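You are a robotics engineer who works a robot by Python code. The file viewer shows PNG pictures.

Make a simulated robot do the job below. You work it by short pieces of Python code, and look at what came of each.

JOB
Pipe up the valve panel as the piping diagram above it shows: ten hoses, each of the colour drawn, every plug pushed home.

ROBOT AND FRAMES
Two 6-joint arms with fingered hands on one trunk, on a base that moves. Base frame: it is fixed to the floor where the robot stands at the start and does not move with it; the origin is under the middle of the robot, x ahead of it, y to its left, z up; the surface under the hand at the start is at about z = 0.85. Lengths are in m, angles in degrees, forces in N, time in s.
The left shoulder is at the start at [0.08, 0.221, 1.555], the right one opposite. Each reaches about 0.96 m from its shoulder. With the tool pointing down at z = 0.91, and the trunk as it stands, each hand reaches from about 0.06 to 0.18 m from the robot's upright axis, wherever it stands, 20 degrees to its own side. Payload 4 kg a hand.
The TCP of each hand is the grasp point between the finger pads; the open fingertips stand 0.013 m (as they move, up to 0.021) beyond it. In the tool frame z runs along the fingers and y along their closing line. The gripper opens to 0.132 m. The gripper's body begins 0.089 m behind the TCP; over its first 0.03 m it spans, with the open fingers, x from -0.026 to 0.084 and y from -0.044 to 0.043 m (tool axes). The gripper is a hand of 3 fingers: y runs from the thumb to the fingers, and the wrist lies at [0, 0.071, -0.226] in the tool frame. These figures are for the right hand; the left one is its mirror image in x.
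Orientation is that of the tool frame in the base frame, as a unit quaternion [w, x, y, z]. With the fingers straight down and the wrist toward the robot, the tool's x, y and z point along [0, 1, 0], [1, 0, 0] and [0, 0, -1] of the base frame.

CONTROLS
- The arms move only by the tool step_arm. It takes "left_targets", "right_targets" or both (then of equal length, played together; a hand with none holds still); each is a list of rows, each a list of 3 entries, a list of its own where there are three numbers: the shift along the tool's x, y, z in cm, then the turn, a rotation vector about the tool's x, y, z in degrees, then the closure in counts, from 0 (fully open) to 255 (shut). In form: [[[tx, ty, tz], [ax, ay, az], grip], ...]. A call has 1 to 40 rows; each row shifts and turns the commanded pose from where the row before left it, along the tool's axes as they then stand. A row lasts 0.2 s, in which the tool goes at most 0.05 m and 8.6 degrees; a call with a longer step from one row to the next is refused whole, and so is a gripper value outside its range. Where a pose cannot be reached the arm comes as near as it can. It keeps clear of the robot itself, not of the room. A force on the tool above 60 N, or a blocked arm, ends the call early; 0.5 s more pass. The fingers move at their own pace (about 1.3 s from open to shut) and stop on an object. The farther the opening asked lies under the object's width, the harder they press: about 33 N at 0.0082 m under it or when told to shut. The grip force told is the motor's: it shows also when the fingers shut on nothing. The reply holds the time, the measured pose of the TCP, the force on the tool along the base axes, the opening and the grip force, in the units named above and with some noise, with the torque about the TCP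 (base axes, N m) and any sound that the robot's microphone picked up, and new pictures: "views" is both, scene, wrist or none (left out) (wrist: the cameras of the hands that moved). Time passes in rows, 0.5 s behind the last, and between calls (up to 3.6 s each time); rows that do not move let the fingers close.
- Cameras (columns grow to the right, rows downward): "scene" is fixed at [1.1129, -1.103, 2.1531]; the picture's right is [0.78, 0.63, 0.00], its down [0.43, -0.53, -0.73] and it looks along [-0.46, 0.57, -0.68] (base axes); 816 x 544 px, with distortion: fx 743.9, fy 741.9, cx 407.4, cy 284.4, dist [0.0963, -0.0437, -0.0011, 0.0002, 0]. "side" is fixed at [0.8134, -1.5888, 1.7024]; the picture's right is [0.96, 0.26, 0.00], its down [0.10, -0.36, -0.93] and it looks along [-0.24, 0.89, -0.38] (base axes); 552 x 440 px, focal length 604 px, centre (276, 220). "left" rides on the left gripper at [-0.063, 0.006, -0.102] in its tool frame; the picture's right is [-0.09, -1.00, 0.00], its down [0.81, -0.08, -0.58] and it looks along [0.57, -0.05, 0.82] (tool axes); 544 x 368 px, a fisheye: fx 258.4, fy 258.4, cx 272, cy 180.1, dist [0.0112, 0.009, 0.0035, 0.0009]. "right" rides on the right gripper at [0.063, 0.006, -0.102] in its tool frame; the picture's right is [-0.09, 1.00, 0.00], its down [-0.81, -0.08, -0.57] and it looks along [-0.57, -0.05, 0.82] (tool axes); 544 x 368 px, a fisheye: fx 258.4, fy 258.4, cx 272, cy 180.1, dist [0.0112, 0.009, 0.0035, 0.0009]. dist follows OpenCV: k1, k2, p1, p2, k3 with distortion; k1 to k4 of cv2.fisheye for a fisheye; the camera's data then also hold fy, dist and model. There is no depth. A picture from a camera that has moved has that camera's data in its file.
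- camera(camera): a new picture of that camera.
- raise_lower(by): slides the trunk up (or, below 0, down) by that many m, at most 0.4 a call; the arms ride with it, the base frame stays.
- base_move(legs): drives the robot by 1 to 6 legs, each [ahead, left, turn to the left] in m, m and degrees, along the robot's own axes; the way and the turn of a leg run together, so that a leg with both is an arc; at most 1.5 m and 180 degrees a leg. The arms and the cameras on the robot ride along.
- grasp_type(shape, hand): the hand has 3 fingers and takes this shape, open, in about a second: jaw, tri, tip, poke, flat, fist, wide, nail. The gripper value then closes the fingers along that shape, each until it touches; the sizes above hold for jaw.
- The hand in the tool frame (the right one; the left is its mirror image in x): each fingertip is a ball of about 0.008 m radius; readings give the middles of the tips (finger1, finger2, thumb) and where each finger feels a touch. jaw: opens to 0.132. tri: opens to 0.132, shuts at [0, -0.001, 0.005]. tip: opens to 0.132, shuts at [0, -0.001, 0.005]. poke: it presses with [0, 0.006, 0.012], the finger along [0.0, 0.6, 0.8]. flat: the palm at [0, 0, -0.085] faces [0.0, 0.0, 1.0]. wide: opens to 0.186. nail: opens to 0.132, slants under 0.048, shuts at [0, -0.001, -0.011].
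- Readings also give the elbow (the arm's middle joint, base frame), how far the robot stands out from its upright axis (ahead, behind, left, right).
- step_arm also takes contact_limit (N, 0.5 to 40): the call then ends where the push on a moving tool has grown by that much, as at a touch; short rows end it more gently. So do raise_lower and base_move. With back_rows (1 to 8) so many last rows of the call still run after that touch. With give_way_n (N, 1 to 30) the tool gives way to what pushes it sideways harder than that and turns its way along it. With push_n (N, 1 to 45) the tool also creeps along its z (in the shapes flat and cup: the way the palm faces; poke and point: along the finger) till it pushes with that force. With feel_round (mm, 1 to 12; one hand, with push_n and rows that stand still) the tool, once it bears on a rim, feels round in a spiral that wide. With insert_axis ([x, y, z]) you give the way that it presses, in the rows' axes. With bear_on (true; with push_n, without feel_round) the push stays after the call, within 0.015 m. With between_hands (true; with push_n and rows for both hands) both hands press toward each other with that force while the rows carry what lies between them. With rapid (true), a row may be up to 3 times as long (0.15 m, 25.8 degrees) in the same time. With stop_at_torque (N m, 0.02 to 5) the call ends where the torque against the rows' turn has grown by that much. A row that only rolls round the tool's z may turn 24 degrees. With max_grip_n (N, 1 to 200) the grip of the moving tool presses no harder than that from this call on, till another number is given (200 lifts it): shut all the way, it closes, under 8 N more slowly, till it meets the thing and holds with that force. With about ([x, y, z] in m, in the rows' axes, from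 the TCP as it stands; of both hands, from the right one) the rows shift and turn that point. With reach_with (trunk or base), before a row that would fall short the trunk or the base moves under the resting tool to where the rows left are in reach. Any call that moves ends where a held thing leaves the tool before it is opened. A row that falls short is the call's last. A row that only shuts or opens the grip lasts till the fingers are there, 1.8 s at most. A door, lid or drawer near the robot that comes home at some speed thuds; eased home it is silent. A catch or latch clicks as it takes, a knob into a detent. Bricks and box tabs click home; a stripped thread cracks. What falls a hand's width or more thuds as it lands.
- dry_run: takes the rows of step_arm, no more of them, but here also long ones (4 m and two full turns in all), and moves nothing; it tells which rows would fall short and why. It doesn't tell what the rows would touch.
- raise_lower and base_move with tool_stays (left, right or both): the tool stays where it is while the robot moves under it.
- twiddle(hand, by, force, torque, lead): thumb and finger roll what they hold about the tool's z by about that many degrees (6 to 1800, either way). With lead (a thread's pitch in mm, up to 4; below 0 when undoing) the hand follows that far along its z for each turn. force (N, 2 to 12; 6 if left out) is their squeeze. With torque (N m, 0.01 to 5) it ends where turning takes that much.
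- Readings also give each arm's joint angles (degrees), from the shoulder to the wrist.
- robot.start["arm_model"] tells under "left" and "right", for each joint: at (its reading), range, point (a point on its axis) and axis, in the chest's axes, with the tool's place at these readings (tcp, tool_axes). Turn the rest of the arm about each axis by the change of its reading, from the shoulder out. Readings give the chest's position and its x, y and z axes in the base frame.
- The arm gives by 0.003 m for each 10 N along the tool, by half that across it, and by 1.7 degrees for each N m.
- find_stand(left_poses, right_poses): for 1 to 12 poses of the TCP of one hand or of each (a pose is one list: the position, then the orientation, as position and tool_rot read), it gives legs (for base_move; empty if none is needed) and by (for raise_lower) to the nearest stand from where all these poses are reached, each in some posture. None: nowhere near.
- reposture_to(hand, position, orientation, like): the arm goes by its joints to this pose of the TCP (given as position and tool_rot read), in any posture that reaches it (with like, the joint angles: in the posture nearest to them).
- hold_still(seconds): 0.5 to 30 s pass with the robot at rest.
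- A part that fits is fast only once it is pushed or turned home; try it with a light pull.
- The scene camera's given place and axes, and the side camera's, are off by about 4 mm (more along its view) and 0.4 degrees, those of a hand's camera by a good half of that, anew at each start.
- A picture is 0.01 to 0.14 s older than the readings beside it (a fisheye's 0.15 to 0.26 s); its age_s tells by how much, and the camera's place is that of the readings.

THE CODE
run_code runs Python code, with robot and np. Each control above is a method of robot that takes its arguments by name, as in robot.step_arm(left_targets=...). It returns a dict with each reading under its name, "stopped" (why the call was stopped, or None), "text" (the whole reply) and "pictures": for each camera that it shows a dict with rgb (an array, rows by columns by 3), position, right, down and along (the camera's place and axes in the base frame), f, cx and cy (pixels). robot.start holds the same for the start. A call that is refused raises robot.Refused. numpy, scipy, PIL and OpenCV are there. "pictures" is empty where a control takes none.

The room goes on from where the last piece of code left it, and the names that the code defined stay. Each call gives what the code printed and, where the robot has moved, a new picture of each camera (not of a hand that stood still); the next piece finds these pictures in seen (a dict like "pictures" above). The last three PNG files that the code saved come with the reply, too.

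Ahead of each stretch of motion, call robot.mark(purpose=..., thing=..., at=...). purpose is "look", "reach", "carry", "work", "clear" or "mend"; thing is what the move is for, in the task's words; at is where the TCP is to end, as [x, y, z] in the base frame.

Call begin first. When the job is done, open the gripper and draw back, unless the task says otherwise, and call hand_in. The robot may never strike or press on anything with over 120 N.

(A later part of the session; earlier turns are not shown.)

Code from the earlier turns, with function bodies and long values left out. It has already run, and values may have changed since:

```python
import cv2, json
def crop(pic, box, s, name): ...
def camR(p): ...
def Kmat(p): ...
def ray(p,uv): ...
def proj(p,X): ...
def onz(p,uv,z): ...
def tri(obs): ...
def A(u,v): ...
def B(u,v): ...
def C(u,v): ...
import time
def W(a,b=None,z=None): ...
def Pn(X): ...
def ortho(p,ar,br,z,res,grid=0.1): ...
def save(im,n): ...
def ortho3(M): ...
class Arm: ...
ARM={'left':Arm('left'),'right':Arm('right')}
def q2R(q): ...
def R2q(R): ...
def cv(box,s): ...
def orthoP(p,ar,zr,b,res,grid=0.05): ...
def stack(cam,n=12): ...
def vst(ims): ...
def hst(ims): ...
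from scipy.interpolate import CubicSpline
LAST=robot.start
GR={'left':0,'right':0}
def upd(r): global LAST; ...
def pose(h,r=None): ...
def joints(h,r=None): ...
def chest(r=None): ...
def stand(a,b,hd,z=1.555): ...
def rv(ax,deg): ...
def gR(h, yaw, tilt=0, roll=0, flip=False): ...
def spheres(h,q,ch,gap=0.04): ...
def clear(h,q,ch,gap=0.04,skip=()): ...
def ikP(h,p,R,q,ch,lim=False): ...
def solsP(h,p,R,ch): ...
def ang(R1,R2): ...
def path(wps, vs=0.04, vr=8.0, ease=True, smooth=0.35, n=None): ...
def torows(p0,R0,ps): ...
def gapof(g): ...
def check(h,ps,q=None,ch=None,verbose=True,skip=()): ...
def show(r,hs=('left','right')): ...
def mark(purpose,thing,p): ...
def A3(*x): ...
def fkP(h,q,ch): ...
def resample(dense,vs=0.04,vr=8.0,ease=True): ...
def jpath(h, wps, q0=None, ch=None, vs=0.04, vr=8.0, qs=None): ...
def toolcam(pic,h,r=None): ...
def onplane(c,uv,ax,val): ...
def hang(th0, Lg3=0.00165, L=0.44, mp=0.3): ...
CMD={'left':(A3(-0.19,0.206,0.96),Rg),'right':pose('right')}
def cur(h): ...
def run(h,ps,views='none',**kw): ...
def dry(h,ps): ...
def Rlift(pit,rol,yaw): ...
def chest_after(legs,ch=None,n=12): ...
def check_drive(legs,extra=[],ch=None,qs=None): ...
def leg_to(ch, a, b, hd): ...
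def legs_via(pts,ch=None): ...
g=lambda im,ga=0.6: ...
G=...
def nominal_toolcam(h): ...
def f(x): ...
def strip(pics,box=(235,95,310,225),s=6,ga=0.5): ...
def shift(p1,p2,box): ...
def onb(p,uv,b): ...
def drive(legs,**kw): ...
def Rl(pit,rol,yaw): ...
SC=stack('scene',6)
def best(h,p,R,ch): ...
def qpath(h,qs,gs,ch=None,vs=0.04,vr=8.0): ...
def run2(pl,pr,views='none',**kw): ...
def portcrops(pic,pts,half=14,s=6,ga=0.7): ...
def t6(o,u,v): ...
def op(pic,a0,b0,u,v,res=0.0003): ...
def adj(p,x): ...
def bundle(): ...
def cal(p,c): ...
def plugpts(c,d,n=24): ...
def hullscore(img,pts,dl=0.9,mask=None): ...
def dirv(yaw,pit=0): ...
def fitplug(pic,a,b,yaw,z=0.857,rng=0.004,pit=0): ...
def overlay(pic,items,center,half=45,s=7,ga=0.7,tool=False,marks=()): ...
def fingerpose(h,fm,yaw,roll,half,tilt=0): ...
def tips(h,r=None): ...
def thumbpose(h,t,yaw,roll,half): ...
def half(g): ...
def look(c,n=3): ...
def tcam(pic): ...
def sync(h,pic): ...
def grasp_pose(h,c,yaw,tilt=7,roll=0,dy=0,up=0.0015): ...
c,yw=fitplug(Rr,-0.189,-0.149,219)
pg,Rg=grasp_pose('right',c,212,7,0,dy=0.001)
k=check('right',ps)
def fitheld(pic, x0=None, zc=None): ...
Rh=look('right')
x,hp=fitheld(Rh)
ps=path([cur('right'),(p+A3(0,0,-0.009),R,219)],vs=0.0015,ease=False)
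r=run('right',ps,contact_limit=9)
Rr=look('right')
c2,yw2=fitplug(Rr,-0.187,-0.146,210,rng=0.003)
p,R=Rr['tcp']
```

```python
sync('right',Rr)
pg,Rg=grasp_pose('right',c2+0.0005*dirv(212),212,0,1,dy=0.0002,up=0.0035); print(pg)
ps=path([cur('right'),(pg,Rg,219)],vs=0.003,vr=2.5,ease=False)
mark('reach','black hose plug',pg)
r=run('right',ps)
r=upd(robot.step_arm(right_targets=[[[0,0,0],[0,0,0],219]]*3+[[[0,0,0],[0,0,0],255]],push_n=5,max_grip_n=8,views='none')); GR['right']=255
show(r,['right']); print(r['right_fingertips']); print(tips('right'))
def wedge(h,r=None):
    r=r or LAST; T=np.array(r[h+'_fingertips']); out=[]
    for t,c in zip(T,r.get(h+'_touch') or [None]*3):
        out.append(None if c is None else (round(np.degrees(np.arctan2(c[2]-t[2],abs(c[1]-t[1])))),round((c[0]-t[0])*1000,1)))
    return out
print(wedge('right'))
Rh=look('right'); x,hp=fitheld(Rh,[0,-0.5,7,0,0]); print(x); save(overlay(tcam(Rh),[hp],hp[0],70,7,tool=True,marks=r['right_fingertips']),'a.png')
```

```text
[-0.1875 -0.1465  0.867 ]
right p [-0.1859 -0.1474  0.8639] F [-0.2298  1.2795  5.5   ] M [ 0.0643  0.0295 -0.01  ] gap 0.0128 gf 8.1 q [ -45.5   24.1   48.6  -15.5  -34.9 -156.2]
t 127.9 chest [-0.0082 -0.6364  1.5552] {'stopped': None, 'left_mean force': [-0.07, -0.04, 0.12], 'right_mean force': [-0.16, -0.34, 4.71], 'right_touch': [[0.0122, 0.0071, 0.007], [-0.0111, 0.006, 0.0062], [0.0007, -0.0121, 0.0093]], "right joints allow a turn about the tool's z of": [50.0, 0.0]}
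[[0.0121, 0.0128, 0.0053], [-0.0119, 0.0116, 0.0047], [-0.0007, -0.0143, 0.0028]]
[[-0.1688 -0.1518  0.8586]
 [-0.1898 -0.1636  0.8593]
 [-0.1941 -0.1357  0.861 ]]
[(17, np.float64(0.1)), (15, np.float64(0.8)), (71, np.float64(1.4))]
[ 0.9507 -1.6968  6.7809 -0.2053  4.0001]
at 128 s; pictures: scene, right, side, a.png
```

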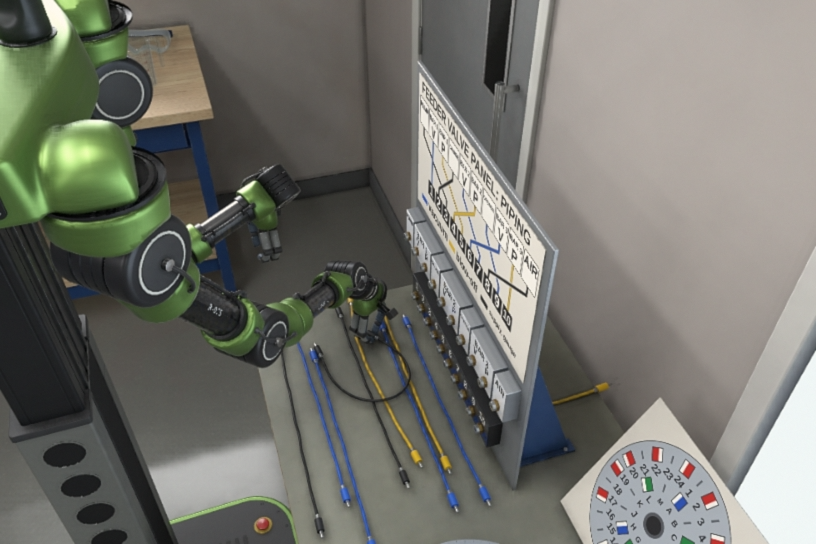

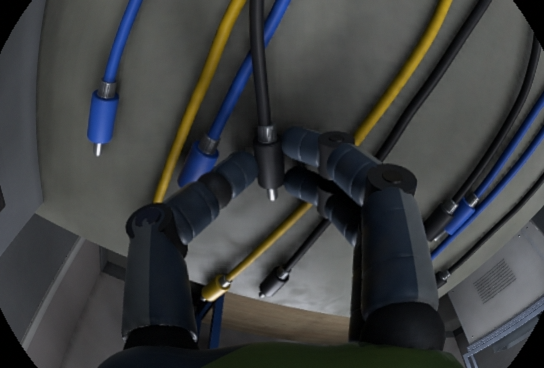

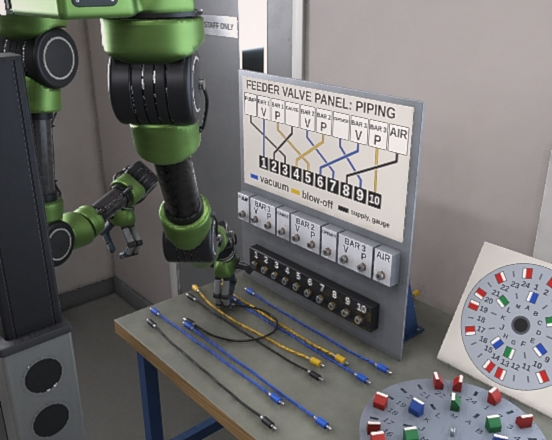

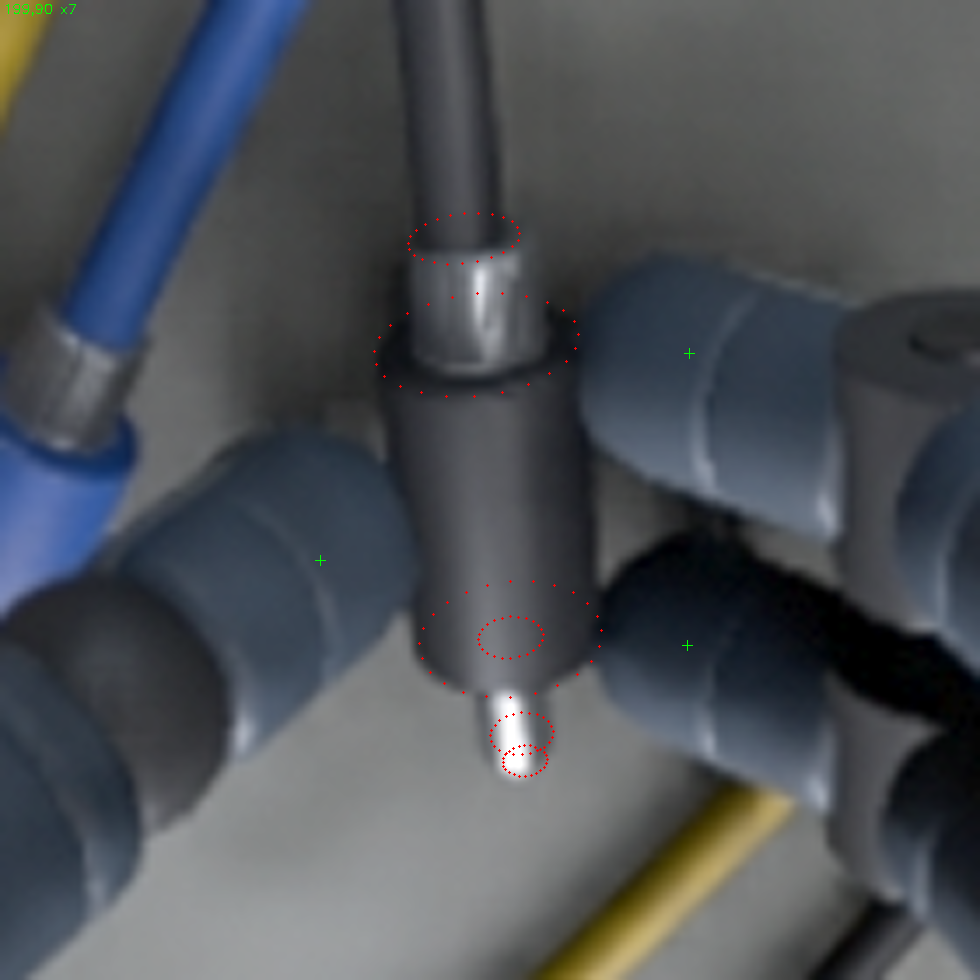

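```python
from scipy.optimize import minimize
NS=20; SEG=np.r_[np.full(NS,0.442/NS),0.034]; EIW=1.65e-3; MU=0.6; MP=0.15
RAD=np.r_[np.full(NS-1,0.003),0.006,0.007]; WT=np.r_[np.full(NS-1,0.0221),0.011+MP/2,MP/2]
def rod_nodes(p0,T): return p0+np.cumsum(T*SEG[:,None],0)
def rod_from(pts):
    pts=np.array(pts,float); s=np.r_[0,np.cumsum(np.linalg.norm(np.diff(pts,axis=0),axis=1))]; f=CubicSpline(s,pts)
    D=f(np.linspace(0,s[-1],400)); u=np.r_[0,np.cumsum(np.linalg.norm(np.diff(D,axis=0),axis=1))]; t=np.r_[0,np.cumsum(SEG)]/SEG.sum()*u[-1]
    P=np.array([np.interp(t,u,D[:,k]) for k in range(3)]).T; T=np.diff(P,axis=0); return T/np.linalg.norm(T,axis=1)[:,None],P[1:]
KC=60.
def rod_step(c,d,T,Xp,Np=None,mu=MU,far=None):
    p0=c-0.021*d; kb=np.r_[2,np.ones(NS-1),2]*EIW/SEG[0]
    def sup(X): return 1/(1+np.exp(np.clip(-(X[:,1]+0.42)/0.003,-50,50)))/(1+np.exp(np.clip(-(X[:,0]+0.32)/0.003,-50,50)))
    S_=sup(Xp)*(Xp[:,2]>0.84)
    def nrm(X): return KC*np.maximum(0,0.85+RAD-X[:,2])*S_
    N=nrm(Xp) if Np is None else Np
    for it in range(2):
        def f(v):
            V=v.reshape(-1,3); n=np.linalg.norm(V,axis=1)[:,None]; t=V/n; X=rod_nodes(p0,t)
            D=t-np.vstack([-d,t[:-1]]); E=0.5*(kb[:,None]*D*D).sum(); gt=kb[:,None]*D; gt[:-1]-=kb[1:,None]*D[1:]
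            pen=np.maximum(0,0.85+RAD-X[:,2])*S_; pw=np.maximum(0,X[:,1]+0.008); dx=(X-Xp)[:,:2]; m=np.sqrt((dx*dx).sum(1)+0.0004**2)
            E+=(WT*X[:,2]).sum()+0.5*KC*(pen*pen).sum()+0.5*KC*(pw*pw).sum()+mu*(N*m).sum()
            gX=np.zeros_like(X); gX[:,2]=WT-KC*pen; gX[:,:2]=mu*(N/m)[:,None]*dx; gX[:,1]+=KC*pw
            if far is not None:
                e=X[-1]-(far[0]+0.013*far[1]); E+=0.5*300*e@e; gX[-1]+=300*e; e=t[-1]-far[1]; E+=0.5*2*e@e; gt[-1]+=2*e
            gt+=np.cumsum(gX[::-1],0)[::-1]*SEG[:,None]
            g=(gt-t*(gt*t).sum(1)[:,None])/n; E+=0.005*((n-1)**2).sum(); g+=0.01*(n-1)*t
            return E*100,g.ravel()*100
        s=minimize(f,T.ravel(),jac=True,method='L-BFGS-B',options=dict(maxiter=250,maxcor=25,ftol=1e-12,gtol=1e-5)); T=s.x.reshape(-1,3); T=T/np.linalg.norm(T,axis=1)[:,None]; X=rod_nodes(p0,T); N=0.5*(N+nrm(X))
    return T,X,N
def rod_sim(pts,wps,step=0.012,mu=MU):
    # wps: (centre,yaw[,pitch]) of the held plug
    T,X=rod_from(pts); N=WT.copy(); out=[]; Wp=[(np.array(w[0],float),w[1],w[2] if len(w)>2 else 0) for w in wps]; M=0
    for a,b in zip(Wp[:-1],Wp[1:]):
        n=int(max(np.linalg.norm(b[0]-a[0])/step,abs(b[1]-a[1])/7,1))
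        for i in range(1,n+1):
            u=i/n; c=a[0]+(b[0]-a[0])*u; d=dirv(a[1]+(b[1]-a[1])*u,a[2]+(b[2]-a[2])*u); T,X,N=rod_step(c,d,T,X,N,mu); M=max(M,2*EIW/SEG[0]*np.linalg.norm(T[0]+d))
        out.append(np.vstack([c,X]))
    return out,M
def rod_draw(outs,bg=None,res=0.0012):
    ar,br=(-0.42,0.45),(-0.55,0.02); im=ortho(cal(SC,'scene') if bg is None else bg,ar,br,0.856,res,0.1)//2+40; side=np.full((int(0.45/res),im.shape[1],3),60,np.uint8)
    for i,X in enumerate(outs):
        col=tuple(int(v) for v in cv2.applyColorMap(np.uint8([[255*(i+1)/len(outs)]]),cv2.COLORMAP_JET)[0,0][::-1]); w=2 if i==len(outs)-1 else 1
        P=np.c_[(X[:,0]-ar[0])/res,(br[1]-X[:,1])/res].astype(np.int32); cv2.polylines(im,[P],False,col,w); cv2.circle(im,tuple(int(v) for v in P[-1]),5,col,-1)
        P=np.c_[(X[:,0]-ar[0])/res,(1.29-X[:,2])/res].astype(np.int32); cv2.polylines(side,[P],False,col,w)
    return vst([im,side[60:]])
def farpose(X): d=X[-1]-X[-2]; return np.round((X[-1]*0.62+X[-2]*0.38),3),round(np.degrees(np.arctan2(d[1],d[0])))
Kp=[(-0.169,-0.137,0.857),(-0.13,-0.11,0.859),(-0.07,-0.098,0.859),(-0.02,-0.118,0.859),(0.008,-0.17,0.859),(-0.01,-0.228,0.856),(-0.07,-0.268,0.853),(-0.15,-0.279,0.855),(-0.19,-0.282,0.857)]
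t=time.time(); ims=[]
for wps in([((-0.187,-0.148,0.857),212),((-0.18,-0.15,0.91),200),((-0.10,-0.16,1.02),140),((0.05,-0.2,1.04),60),((0.2,-0.235,0.96),15),((0.30,-0.245,0.89),3),((0.315,-0.245,0.858),0)],
           [((-0.187,-0.148,0.857),212),((-0.18,-0.15,0.89),200),((-0.08,-0.13,0.94),150),((0.08,-0.14,0.96),80),((0.22,-0.2,0.93),25),((0.30,-0.24,0.88),5),((0.315,-0.245,0.858),0)]):
    o,M=rod_sim(Kp,wps); print(farpose(o[-1]),M,time.time()-t); ims.append(rod_draw(o))
save(hst(ims),'a.png')
```

```text
(array([-0.169, -0.257,  0.855]), -180) 0.025317627440846042 1.58664870262146
(array([-0.166, -0.294,  0.855]), -177) 0.020510993022791545 7.6103363037109375
at 128 s; pictures: a.png
```

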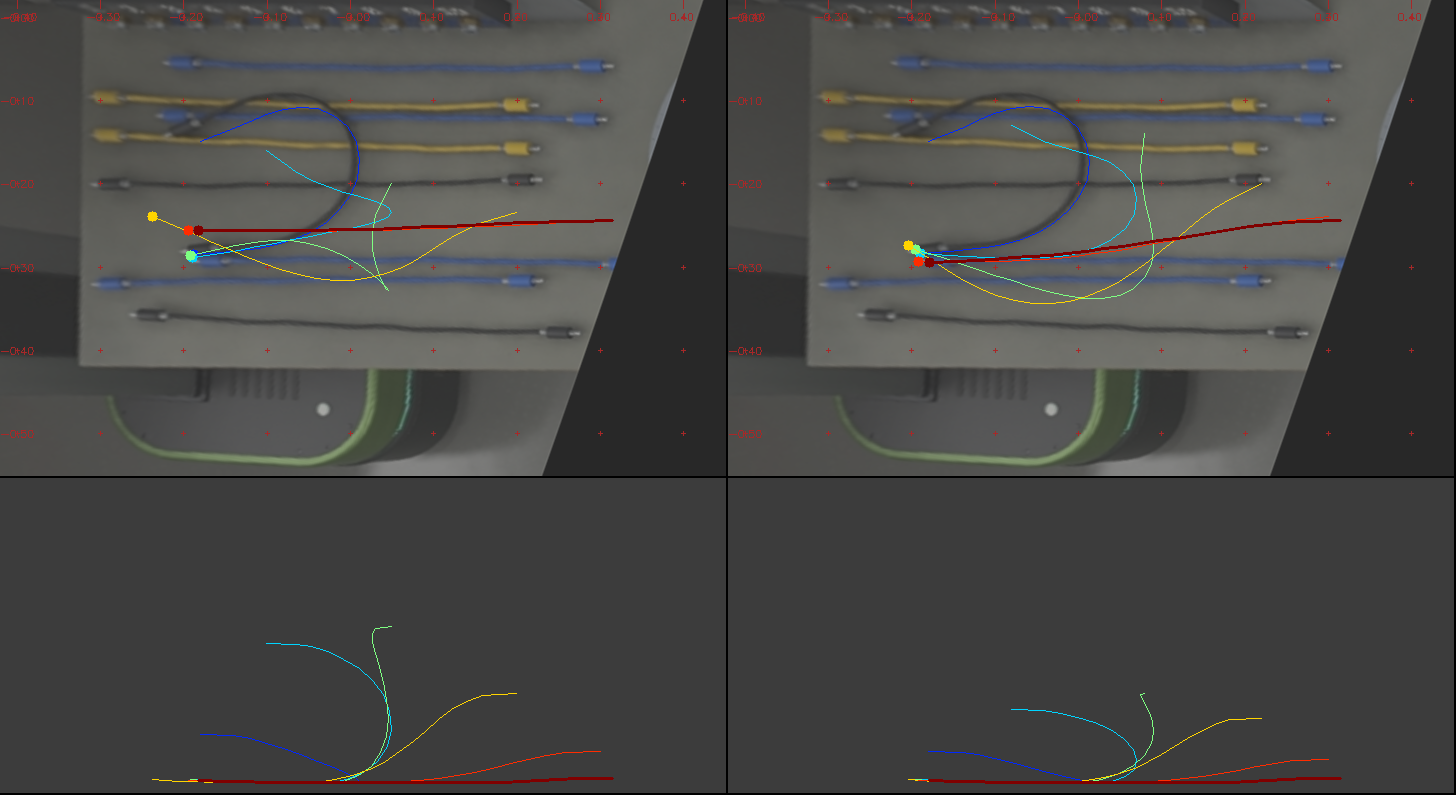

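```python
def hand_wps(h,wps,tilt=0,roll=0,off=A3(0,-0.001,0.007),g=255):
    out=[]
    for w in wps:
        pit=w[2] if len(w)>2 else 0; ro=w[3] if len(w)>3 else roll
        R=rv(dirv(w[1],pit),ro)@gR(h,w[1],tilt+pit,0); out.append((np.array(w[0])-R@off,R,g))
    return out
ims=[]; cands=[[((-0.187,-0.148,0.857),212),((-0.18,-0.146,0.895),207),((-0.05,-0.13,0.97),170),((0.09,-0.135,1.0),125),((0.21,-0.17,0.98),65),((0.29,-0.22,0.91),20,0,-6),((0.325,-0.235,0.86),5,0,-4)],
 [((-0.187,-0.148,0.857),212),((-0.18,-0.146,0.895),207),((-0.07,-0.14,1.0),175),((0.07,-0.15,1.07),130),((0.20,-0.18,1.03),65),((0.29,-0.22,0.92),20,0,-6),((0.325,-0.235,0.86),5,0,-4)]]
sync('right',Rh)
for wps in cands:
    o,M=rod_sim(Kp,wps); print(farpose(o[-1]),M,[round(X[X[:,2]<0.859][:,1].min(),3) for X in o]); ims.append(rod_draw(o))
    ps=path([cur('right')]+hand_wps('right',wps[1:]),vs=0.025,vr=7); check('right',ps)
save(hst(ims),'a.png')
```

```text
(array([-0.156, -0.282,  0.855]), -176) 0.023527401898727113 [np.float64(-0.285), np.float64(-0.288), np.float64(-0.29), np.float64(-0.288), np.float64(-0.284), np.float64(-0.283)]
right n 34 ikerr 0.0000 margin -12.2@29 [   6.    8.   80.  -25. -127.  -36.] maxstep 7 clear 0.039 hand-topports@8 end [  15.    9.   70.  -15. -120.  -22.]
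(array([-0.156, -0.287,  0.855]), -178) 0.0347992924677751 [np.float64(-0.285), np.float64(-0.289), np.float64(-0.29), np.float64(-0.288), np.float64(-0.29), np.float64(-0.287)]
right n 35 ikerr 0.0000 margin -14.9@28 [   1.    7.   89.  -31. -130.  -48.] maxstep 7 clear 0.040 hand-dial@34 end [  15.    9.   70.  -15. -120.  -22.]
at 128 s; pictures: a.png
```

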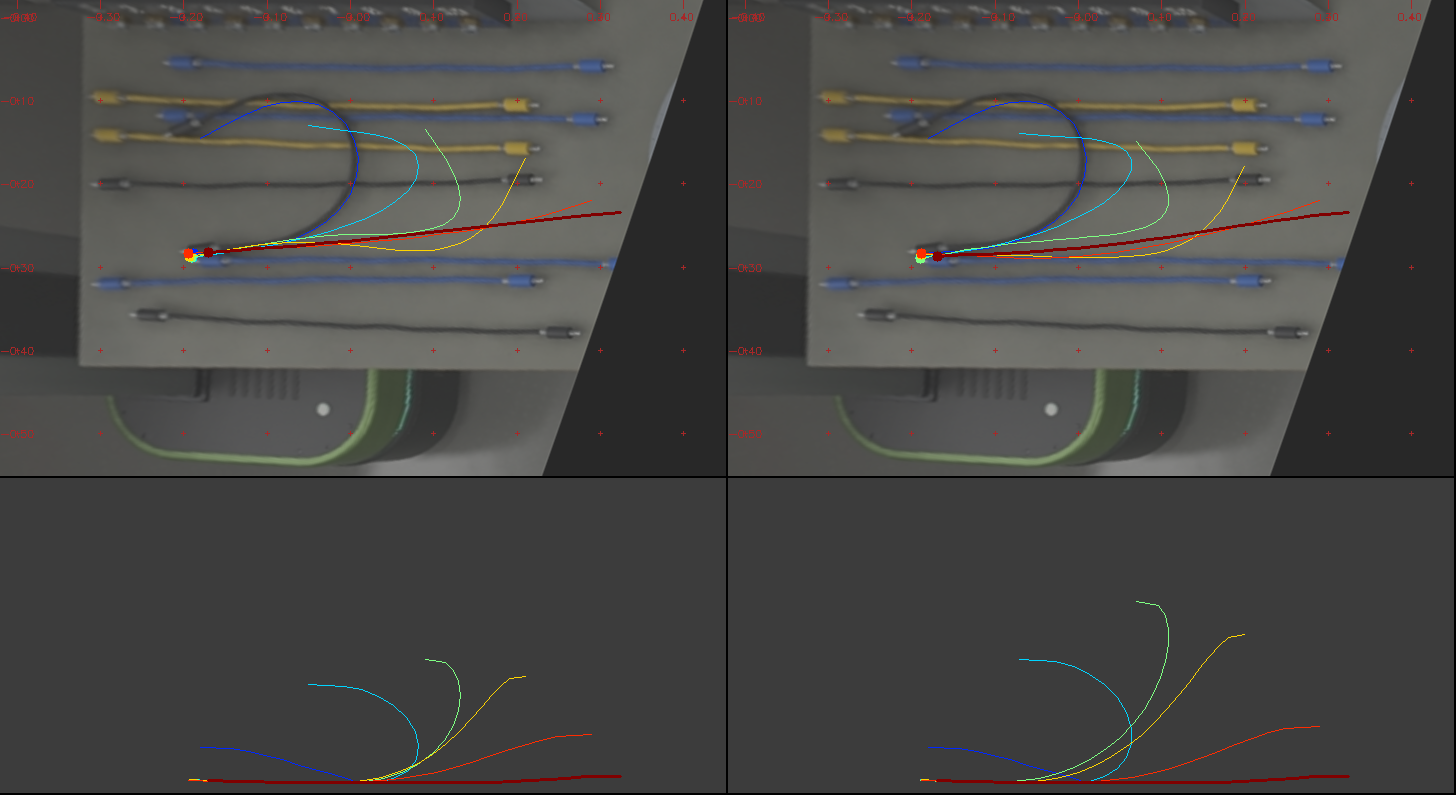

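```python
wps=[((-0.187,-0.148,0.857),212),((-0.18,-0.146,0.895),207),((-0.05,-0.13,0.97),170),((0.09,-0.135,0.995),125,0,5),((0.21,-0.17,0.975),65,0,16),((0.29,-0.22,0.91),20,0,13),((0.325,-0.236,0.862),5,0,6)]
H=hand_wps('right',wps[1:]); ps=path([cur('right')]+H,vs=0.025,vr=7); k=check('right',ps)
mark('mend','black hose',H[-1][0])
r=run('right',path([cur('right'),H[0]],vs=0.012)); show(r,['right']); print(r['right_fingertips'],wedge('right'))
Rh2=look('right',2); x,hp=fitheld(Rh2,x); print(x)
```

```text
right n 34 ikerr 0.0000 margin 0.3@30 [  13.   -2.   92.  -15. -115.  -33.] maxstep 7 clear 0.038 hand-dial@33 end [  17.    2.   81.  -13. -114.  -24.]
right p [-0.1802 -0.1475  0.8997] F [0.1737 0.4689 0.3   ] M [-0.0192  0.0114 -0.02  ] gap 0.0127 gf 8.2 q [ -45.7   20.6   60.6  -17.6  -44.5 -152. ]
t 129.7 chest [-0.0071 -0.6369  1.5549] {'stopped': None, 'right_touch': [[0.0121, 0.0075, 0.004], [-0.0108, 0.0061, 0.0051], [-0.0003, -0.0078, 0.004]], "right joints allow a turn about the tool's z of": [80.0, -10.0]}
[[0.0121, 0.0128, 0.0053], [-0.0119, 0.0116, 0.0047], [0.0, -0.0141, 0.0026]] [(-14, np.float64(0.0)), (4, np.float64(1.1)), (13, np.float64(-0.3))]
[ 0.1517 -1.1518  7.032  -0.3573  3.844 ]
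at 130 s; pictures: scene, right, side
```

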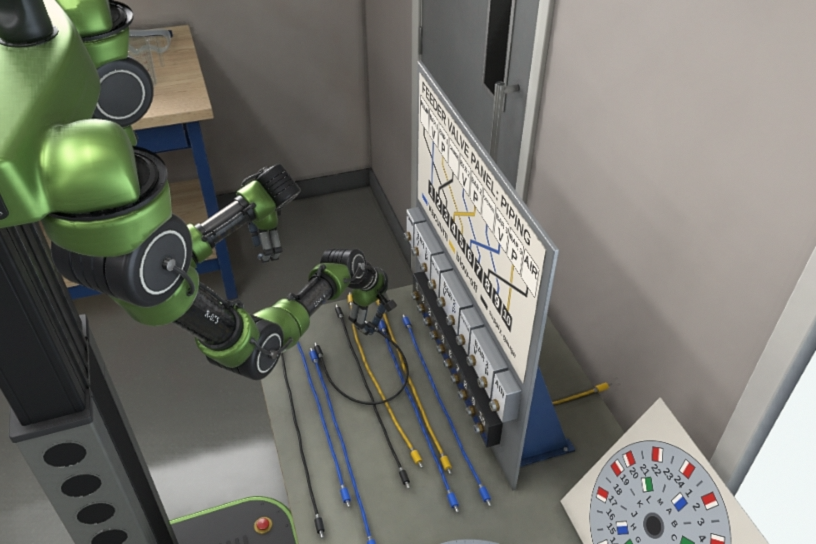

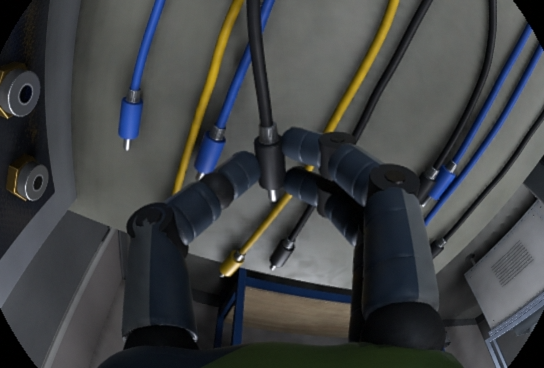

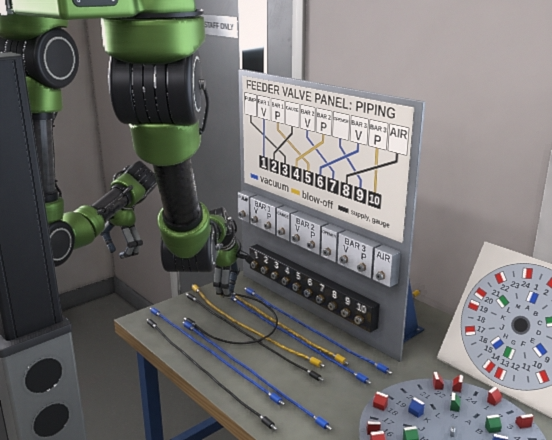

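```python
wps[4]=((0.21,-0.17,0.975),65,0,18); wps[5]=((0.29,-0.22,0.91),20,0,15); wps[6]=((0.325,-0.236,0.8625),5,0,7)
H=hand_wps('right',wps[1:],off=A3(0,-0.001,0.005)); ps=path([cur('right')]+H[1:],vs=0.025,vr=7); k=check('right',ps)
if dry('right',ps):
    r=run('right',ps); show(r,['right']); print(r['right_fingertips'],wedge('right')); print(tips('right'))
    Rh2=look('right',2); x,hp=fitheld(Rh2,[0,-1,5,0,0]); print(x)
```

```text
right n 33 ikerr 0.0000 margin 1.7@31 [  17.    1.   83.  -13. -113.  -25.] maxstep 5 clear 0.037 hand-dial@32 end [  17.    1.   81.  -13. -113.  -23.]
every row is in reach
right p [ 0.325  -0.2376  0.8693] F [-0.2765  0.0598 -0.5   ] M [ 0.0222  0.0024 -0.01  ] gap 0.0123 gf 8.7 q [  17.     0.4   82.6  -12.8 -113.9  -22.9]
t 136.9 chest [-0.0065 -0.636   1.5552] {'stopped': None, 'right_touch': [[0.0119, 0.0071, 0.0042], [-0.011, 0.0059, 0.0043], [-0.0002, -0.0074, 0.0043]], "right joints allow a turn about the tool's z of": [0.0, -150.0]}
[[0.0121, 0.0128, 0.0053], [-0.0119, 0.0116, 0.0047], [0.0, -0.0141, 0.0026]] [(-11, np.float64(-0.2)), (-4, np.float64(0.9)), (14, np.float64(-0.2))]
[[ 0.3119 -0.2253  0.8654]
 [ 0.336  -0.2246  0.8661]
 [ 0.3262 -0.2513  0.8651]]
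[ 1.3451 -1.3085  6.1878 -2.0384 -1.023 ]
at 137 s; pictures: scene, right, side
```

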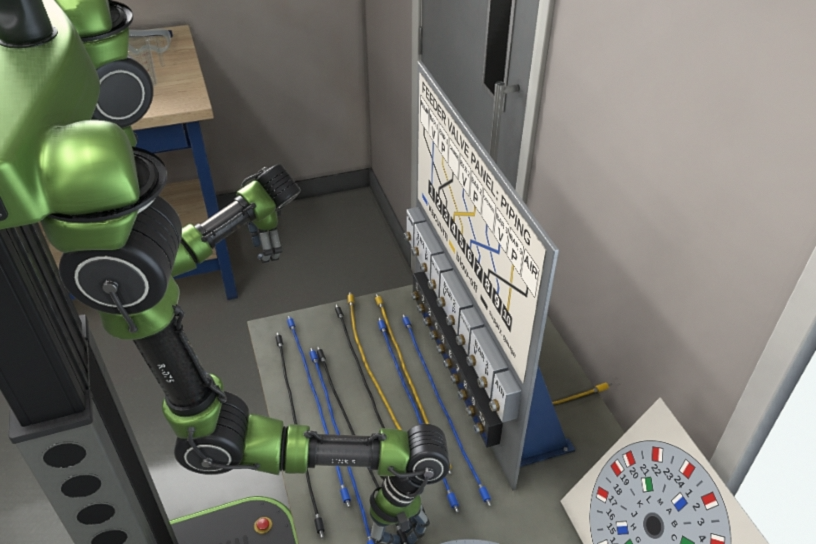

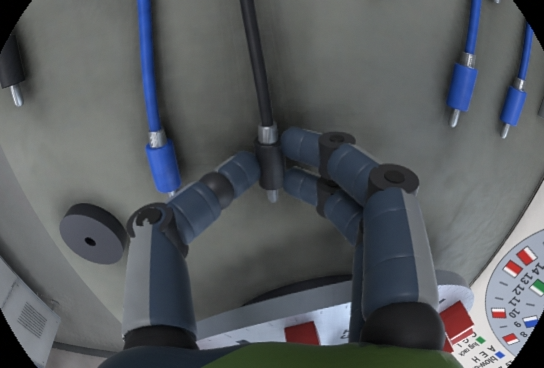

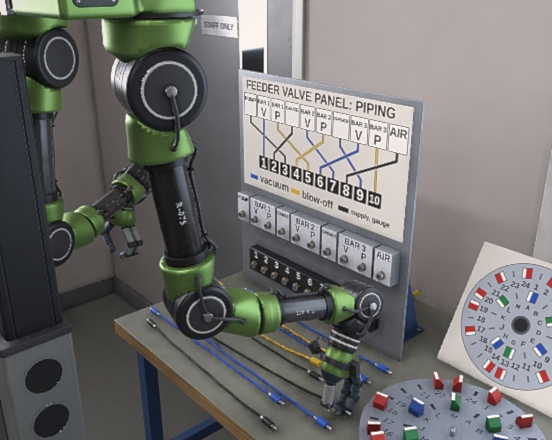

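```python
Rdial=Rh2
p,R=CMD['right']
mark('clear','black hose',p+A3(0,0,0.1))
ps=path([cur('right'),(p-A3(0,0,0.005),R,255)],vs=0.003,ease=False); ps+= [(ps[-1][0],R,205)]
r=run('right',ps); show(r,['right'])
q1,e=ikP('right',p+A3(-0.01,-0.015,0.06),gR('right',20,0,16),joints('right'),chest())
pr=qpath('right',[q1,[26,-14,122,-42,-103,-112]],[205,200]); k=check('right',pr); print(pr[-1][0],[round(c[0],3) for c in k['C']])
if dry('right',pr) and k['clear']>0.015:
    r=run('right',pr); show(r,['right'])
    SC=stack('scene',4); SD=stack('side',4)
    save(vst([ortho(cal(SC,'scene'),(-0.36,0.44),(-0.44,0.0),0.856,0.0007,0.05),ortho(cal(SD,'side'),(-0.36,0.44),(-0.44,0.0),0.856,0.0007,0.05)]),'b.png')
```

```text
right p [ 0.326  -0.2357  0.8662] F [0.2372 2.7702 9.3   ] M [-0.1743  0.0304 -0.02  ] gap 0.0273 gf 0.1 q [  17.1    0.8   81.9  -12.8 -113.4  -22.9]
t 138.9 chest [-0.0065 -0.6371  1.5551] {'stopped': None, 'right_touch': [None, None, [0.0033, -0.0241, 0.0152]], "right joints allow a turn about the tool's z of": [10.0, -150.0]}
right n 12 ikerr 0.0000 margin 2.5@2 [  18.   -8.  100.  -15. -112.  -39.] maxstep 9 clear 0.030 tip-dial@7 end [  26.  -14.  122.  -42. -103. -112.]
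[ 0.3958 -0.3471  1.0289] [np.float64(0.038), np.float64(0.043), np.float64(0.053), np.float64(0.051), np.float64(0.048), np.float64(0.041), np.float64(0.036), np.float64(0.03), np.float64(0.031), np.float64(0.039), np.float64(0.047), np.float64(0.047)]
every row is in reach
right p [ 0.3956 -0.3478  1.0298] F [0.2578 0.523  0.8   ] M [ 0.0054 -0.0084 -0.03  ] gap 0.0286 gf 0.0 q [  25.8  -14.6  123.1  -42.4 -103.5 -112.2]
t 142.4 chest [-0.0053 -0.6368  1.5556] {'stopped': None, "right joints allow a turn about the tool's z of": [10.0, -60.0]}
at 142 s; pictures: scene, right, side, b.png
```

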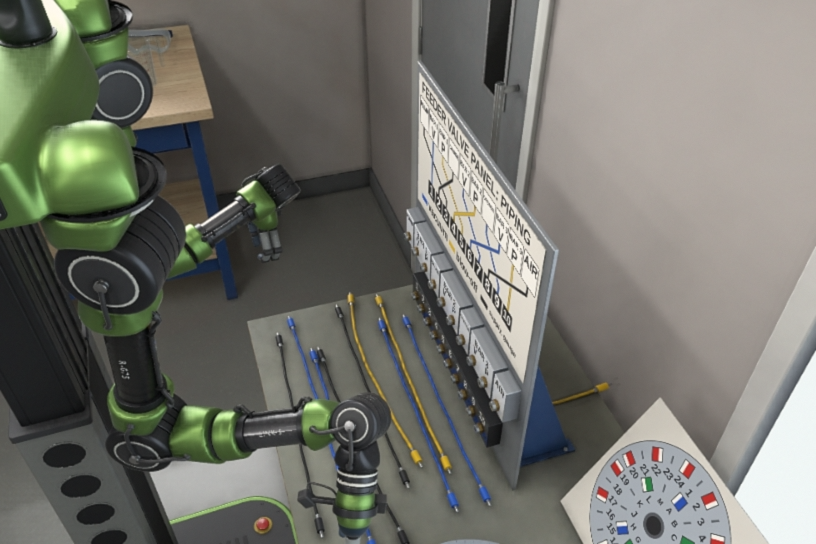

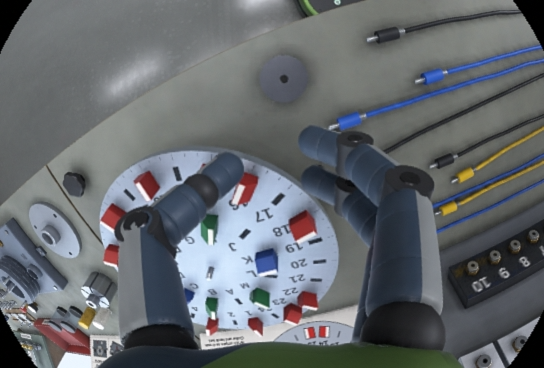

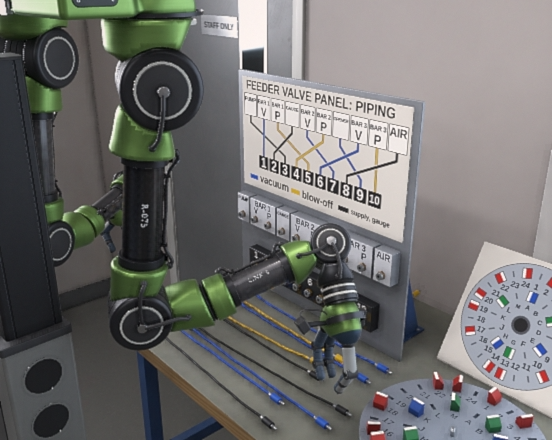

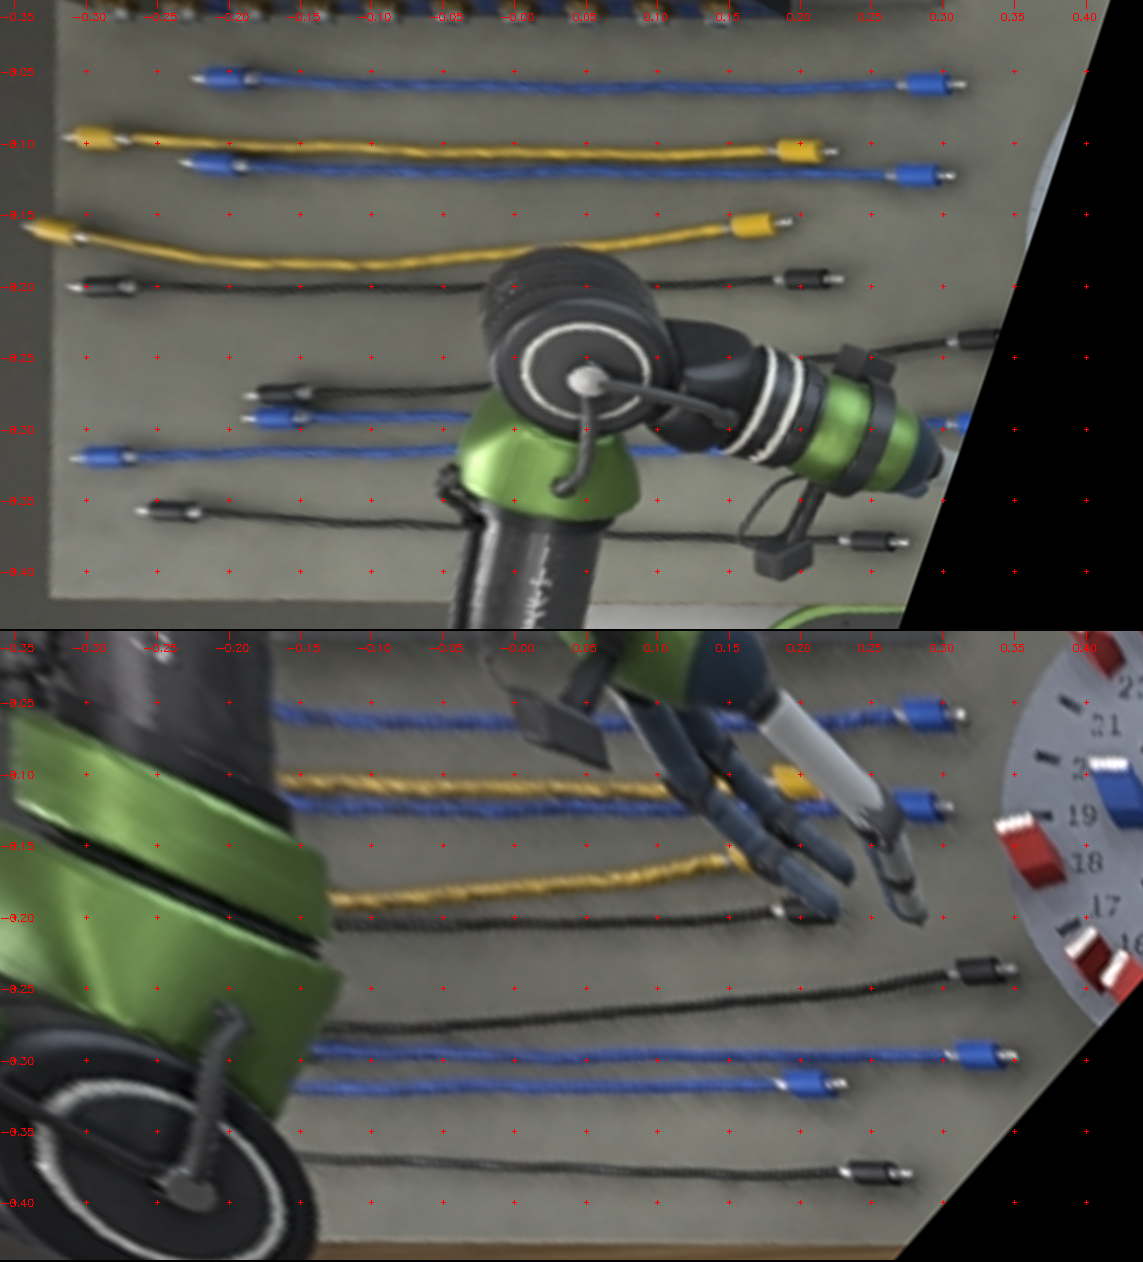

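```python
import inspect
S0=look('scene',8); D0=look('side',8)
save(cv2.resize(G(S0['rgb'],0.8),None,fx=1.5,fy=1.5,interpolation=cv2.INTER_CUBIC),'a.png')
save(ortho(S0,(-0.42,0.45),(-0.48,0.05),0.856,0.0007,0.1),'b.png')
save(cv2.resize(G(D0['rgb'],0.8),None,fx=2,fy=2,interpolation=cv2.INTER_CUBIC),'c.png')
print(LAST['text'])
```

```text
clock: 142.4
left_position: [0.0048, -0.2711, 0.994]
left_tool_rot: [0.048, 0.818, 0.569, -0.071]
left_contact_force: [0.0, 0.3, -0.5]
left_moment: [0.0, 0.0, 0.02]
left_finger_gap: 0.0358
left_grasp_force: 0.0
left_shape: nail
left_fingertips: [[-0.0116, 0.0266, -0.0104], [0.0116, 0.0258, -0.012], [0.0, -0.0268, -0.0118]]
left_joint angles: [22.1, -14.6, 0.0, 116.7, -41.9, -99.9, -112.0]
left_elbow: [0.0227, -0.5967, 1.1843]
right_position: [0.6731, -0.6986, 1.0298]
right_tool_rot: [-0.05, -0.34, 0.939, -0.023]
right_contact_force: [0.5, 0.3, 0.8]
right_moment: [0.0, -0.01, -0.03]
right_finger_gap: 0.0286
right_grasp_force: 0.0
right_shape: jaw
right_fingertips: [[0.0124, 0.0211, 0.0044], [-0.0115, 0.0214, 0.0052], [0.0001, -0.0223, 0.0039]]
right_joint angles: [25.8, -14.6, 0.0, 123.1, -42.4, -103.5, -112.2]
right_elbow: [0.3581, -0.8067, 1.1826]
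right joints allow a turn about the tool's z of: [10.0, -60.0]
trunk travel left (down, up): [-0.808, 0.032]
robot x, y, heading: [0.1793, -0.7264, 57.8]
stands out: [0.405, 0.29, 0.472, 0.47]
chest position: [0.1796, -0.7244, 1.5556]
chest axes: [[0.5327, 0.8463, -0.0009], [-0.8463, 0.5327, 0.0], [0.0005, 0.0008, 1.0]]
at 142 s; pictures: a.png, b.png, c.png
```

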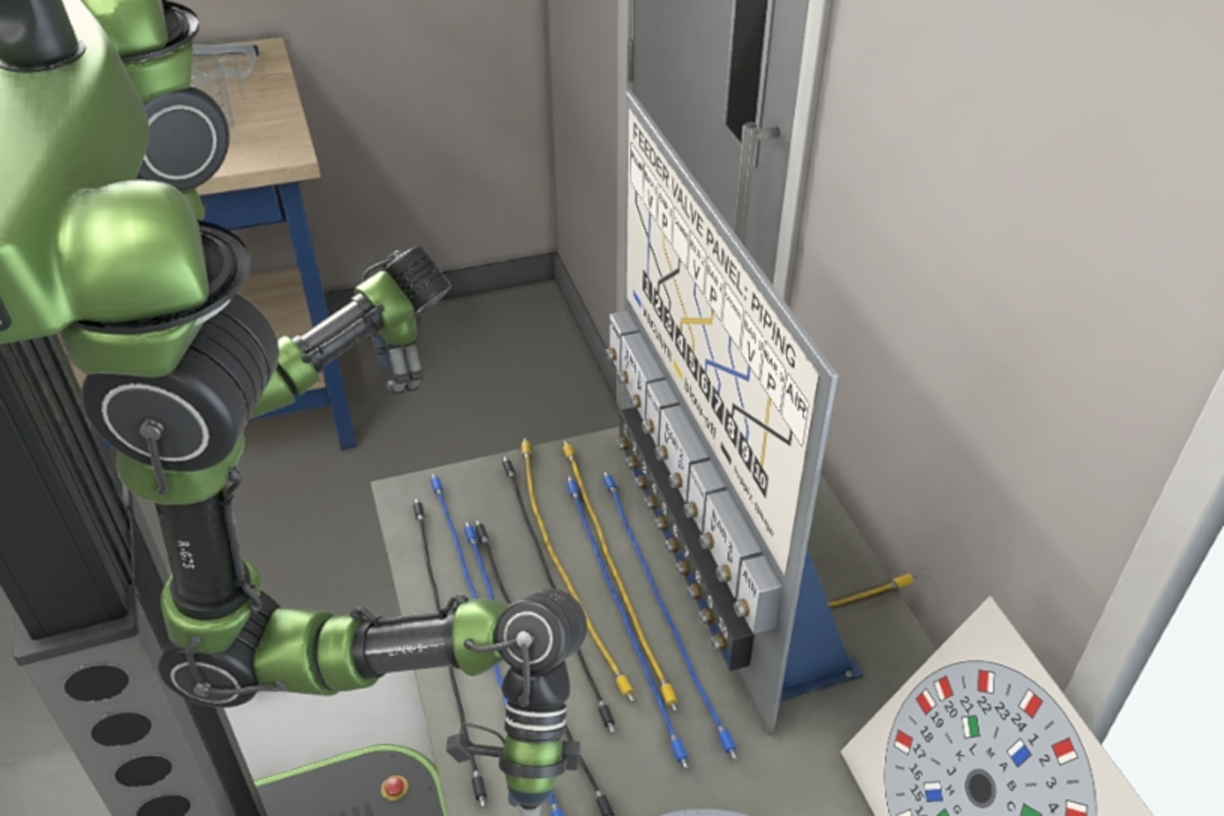

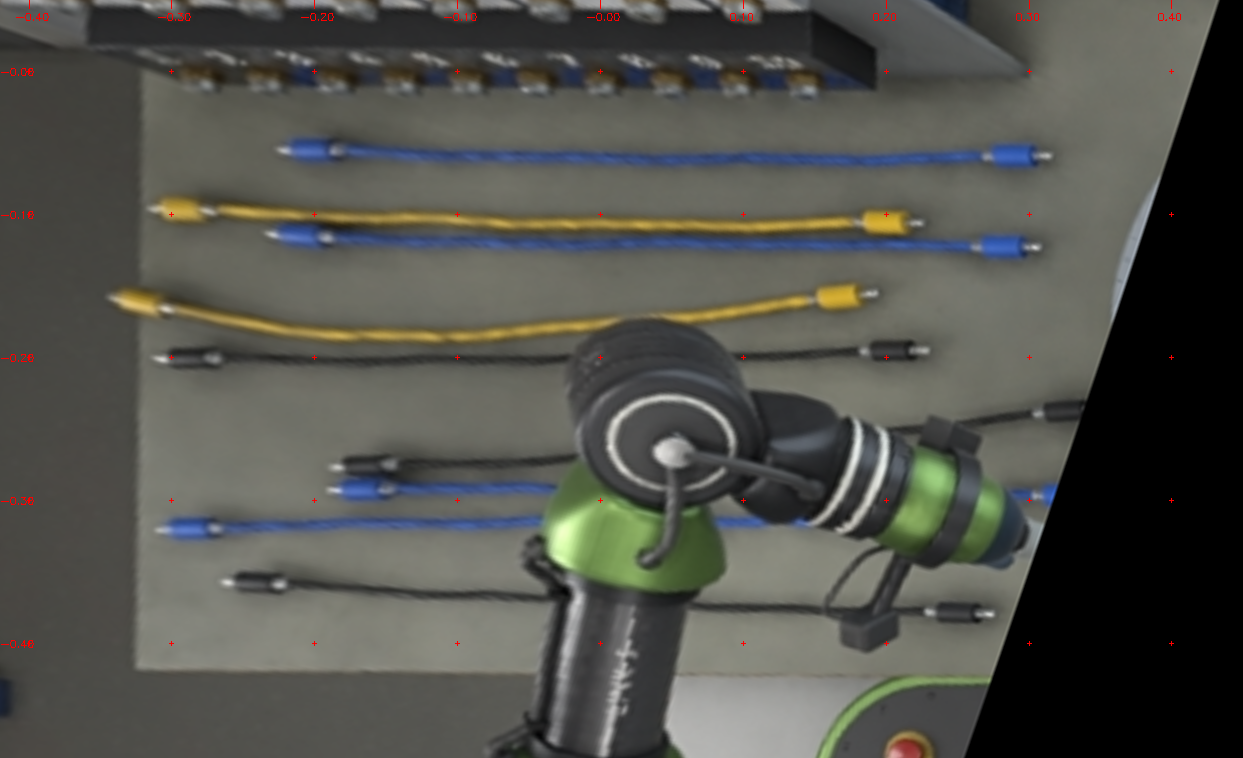

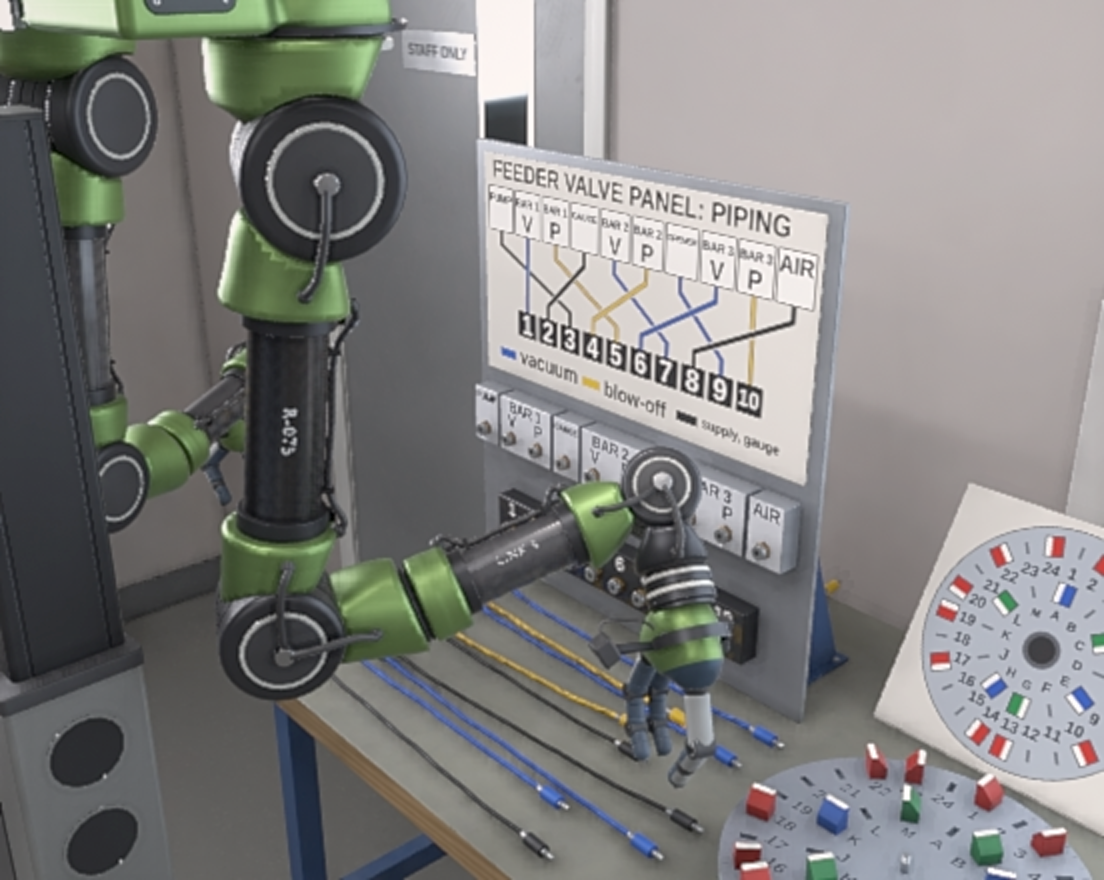

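```python
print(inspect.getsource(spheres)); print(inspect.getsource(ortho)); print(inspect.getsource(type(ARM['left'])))
def toolgrid(pic,h,plane,res=0.0005,ur=(-0.1,0.16),zr=(-0.32,0.03),off=0):
    p,R=pose(h); U,Z=np.meshgrid(np.arange(ur[0],ur[1],res),np.arange(zr[0],zr[1],res))
    X=np.c_[U.ravel(),np.full(U.size,off),Z.ravel()] if plane=='x' else np.c_[np.full(U.size,off),U.ravel(),Z.ravel()]
    uv=proj(pic,W(p+X@R.T)).reshape(U.shape+(2,)).astype(np.float32)
    im=cv2.remap(G(pic['rgb'],0.7),uv[...,0],uv[...,1],cv2.INTER_CUBIC)
    for u in np.arange(-0.2,0.2,0.02):
        for z in np.arange(-0.32,0.03,0.02):
            cv2.drawMarker(im,(int((u-ur[0])/res),int((z-zr[0])/res)),(255,0,0) if abs(u)>1e-6 and abs(z)>1e-6 else (0,255,255),cv2.MARKER_CROSS,4,1)
    return im
for h in('left','right'):
    p,R=pose(h)
    for pic in(S0,D0):
        v=Pn(pic['position'])-(p+R@A3(0,0,-0.12)); print(h,pic['name'],np.round(R.T@v/np.linalg.norm(v),2))
save(hst([toolgrid(D0,'right','x'),toolgrid(D0,'right','y')]),'a.png')
```

```text
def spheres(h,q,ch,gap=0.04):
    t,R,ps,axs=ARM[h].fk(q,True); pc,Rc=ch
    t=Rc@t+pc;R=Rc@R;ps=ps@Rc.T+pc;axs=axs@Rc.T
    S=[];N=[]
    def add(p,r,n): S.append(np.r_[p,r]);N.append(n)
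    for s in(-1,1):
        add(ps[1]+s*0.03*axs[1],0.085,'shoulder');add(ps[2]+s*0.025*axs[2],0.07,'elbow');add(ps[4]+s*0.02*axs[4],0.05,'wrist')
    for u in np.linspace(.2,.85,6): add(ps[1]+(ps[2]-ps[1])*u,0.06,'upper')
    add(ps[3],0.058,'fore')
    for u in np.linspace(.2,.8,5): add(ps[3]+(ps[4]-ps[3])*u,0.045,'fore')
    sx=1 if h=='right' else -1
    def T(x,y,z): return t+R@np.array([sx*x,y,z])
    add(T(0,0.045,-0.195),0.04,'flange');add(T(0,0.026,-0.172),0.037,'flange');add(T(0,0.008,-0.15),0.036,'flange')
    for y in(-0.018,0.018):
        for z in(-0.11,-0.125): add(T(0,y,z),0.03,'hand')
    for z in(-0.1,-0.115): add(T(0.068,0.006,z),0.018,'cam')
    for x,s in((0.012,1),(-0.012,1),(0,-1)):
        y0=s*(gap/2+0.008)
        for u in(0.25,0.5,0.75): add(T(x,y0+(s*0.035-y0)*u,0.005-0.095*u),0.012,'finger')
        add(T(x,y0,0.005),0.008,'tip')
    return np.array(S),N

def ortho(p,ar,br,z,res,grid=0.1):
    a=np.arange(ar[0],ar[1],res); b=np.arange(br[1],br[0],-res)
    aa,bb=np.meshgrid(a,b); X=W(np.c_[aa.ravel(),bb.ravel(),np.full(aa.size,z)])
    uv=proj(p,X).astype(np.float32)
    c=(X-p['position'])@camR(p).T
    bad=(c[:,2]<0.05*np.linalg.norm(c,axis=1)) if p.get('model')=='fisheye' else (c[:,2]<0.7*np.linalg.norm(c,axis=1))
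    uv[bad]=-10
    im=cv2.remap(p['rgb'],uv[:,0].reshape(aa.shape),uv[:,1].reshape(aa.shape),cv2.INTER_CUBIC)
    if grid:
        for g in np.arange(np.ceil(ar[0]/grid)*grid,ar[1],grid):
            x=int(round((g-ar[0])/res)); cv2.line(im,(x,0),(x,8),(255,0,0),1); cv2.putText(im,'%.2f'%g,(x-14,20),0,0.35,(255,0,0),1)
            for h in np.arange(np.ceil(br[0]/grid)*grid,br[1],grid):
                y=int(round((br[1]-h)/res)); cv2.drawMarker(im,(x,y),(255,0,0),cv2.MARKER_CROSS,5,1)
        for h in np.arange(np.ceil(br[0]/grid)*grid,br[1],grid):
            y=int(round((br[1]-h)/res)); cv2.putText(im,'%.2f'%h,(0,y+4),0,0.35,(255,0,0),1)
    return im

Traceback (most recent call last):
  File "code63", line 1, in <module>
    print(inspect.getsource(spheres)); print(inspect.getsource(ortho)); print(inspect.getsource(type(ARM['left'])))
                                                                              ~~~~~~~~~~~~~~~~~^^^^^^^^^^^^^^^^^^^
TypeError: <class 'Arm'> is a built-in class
at 142 s; pictures: none, as the robot has not moved
```

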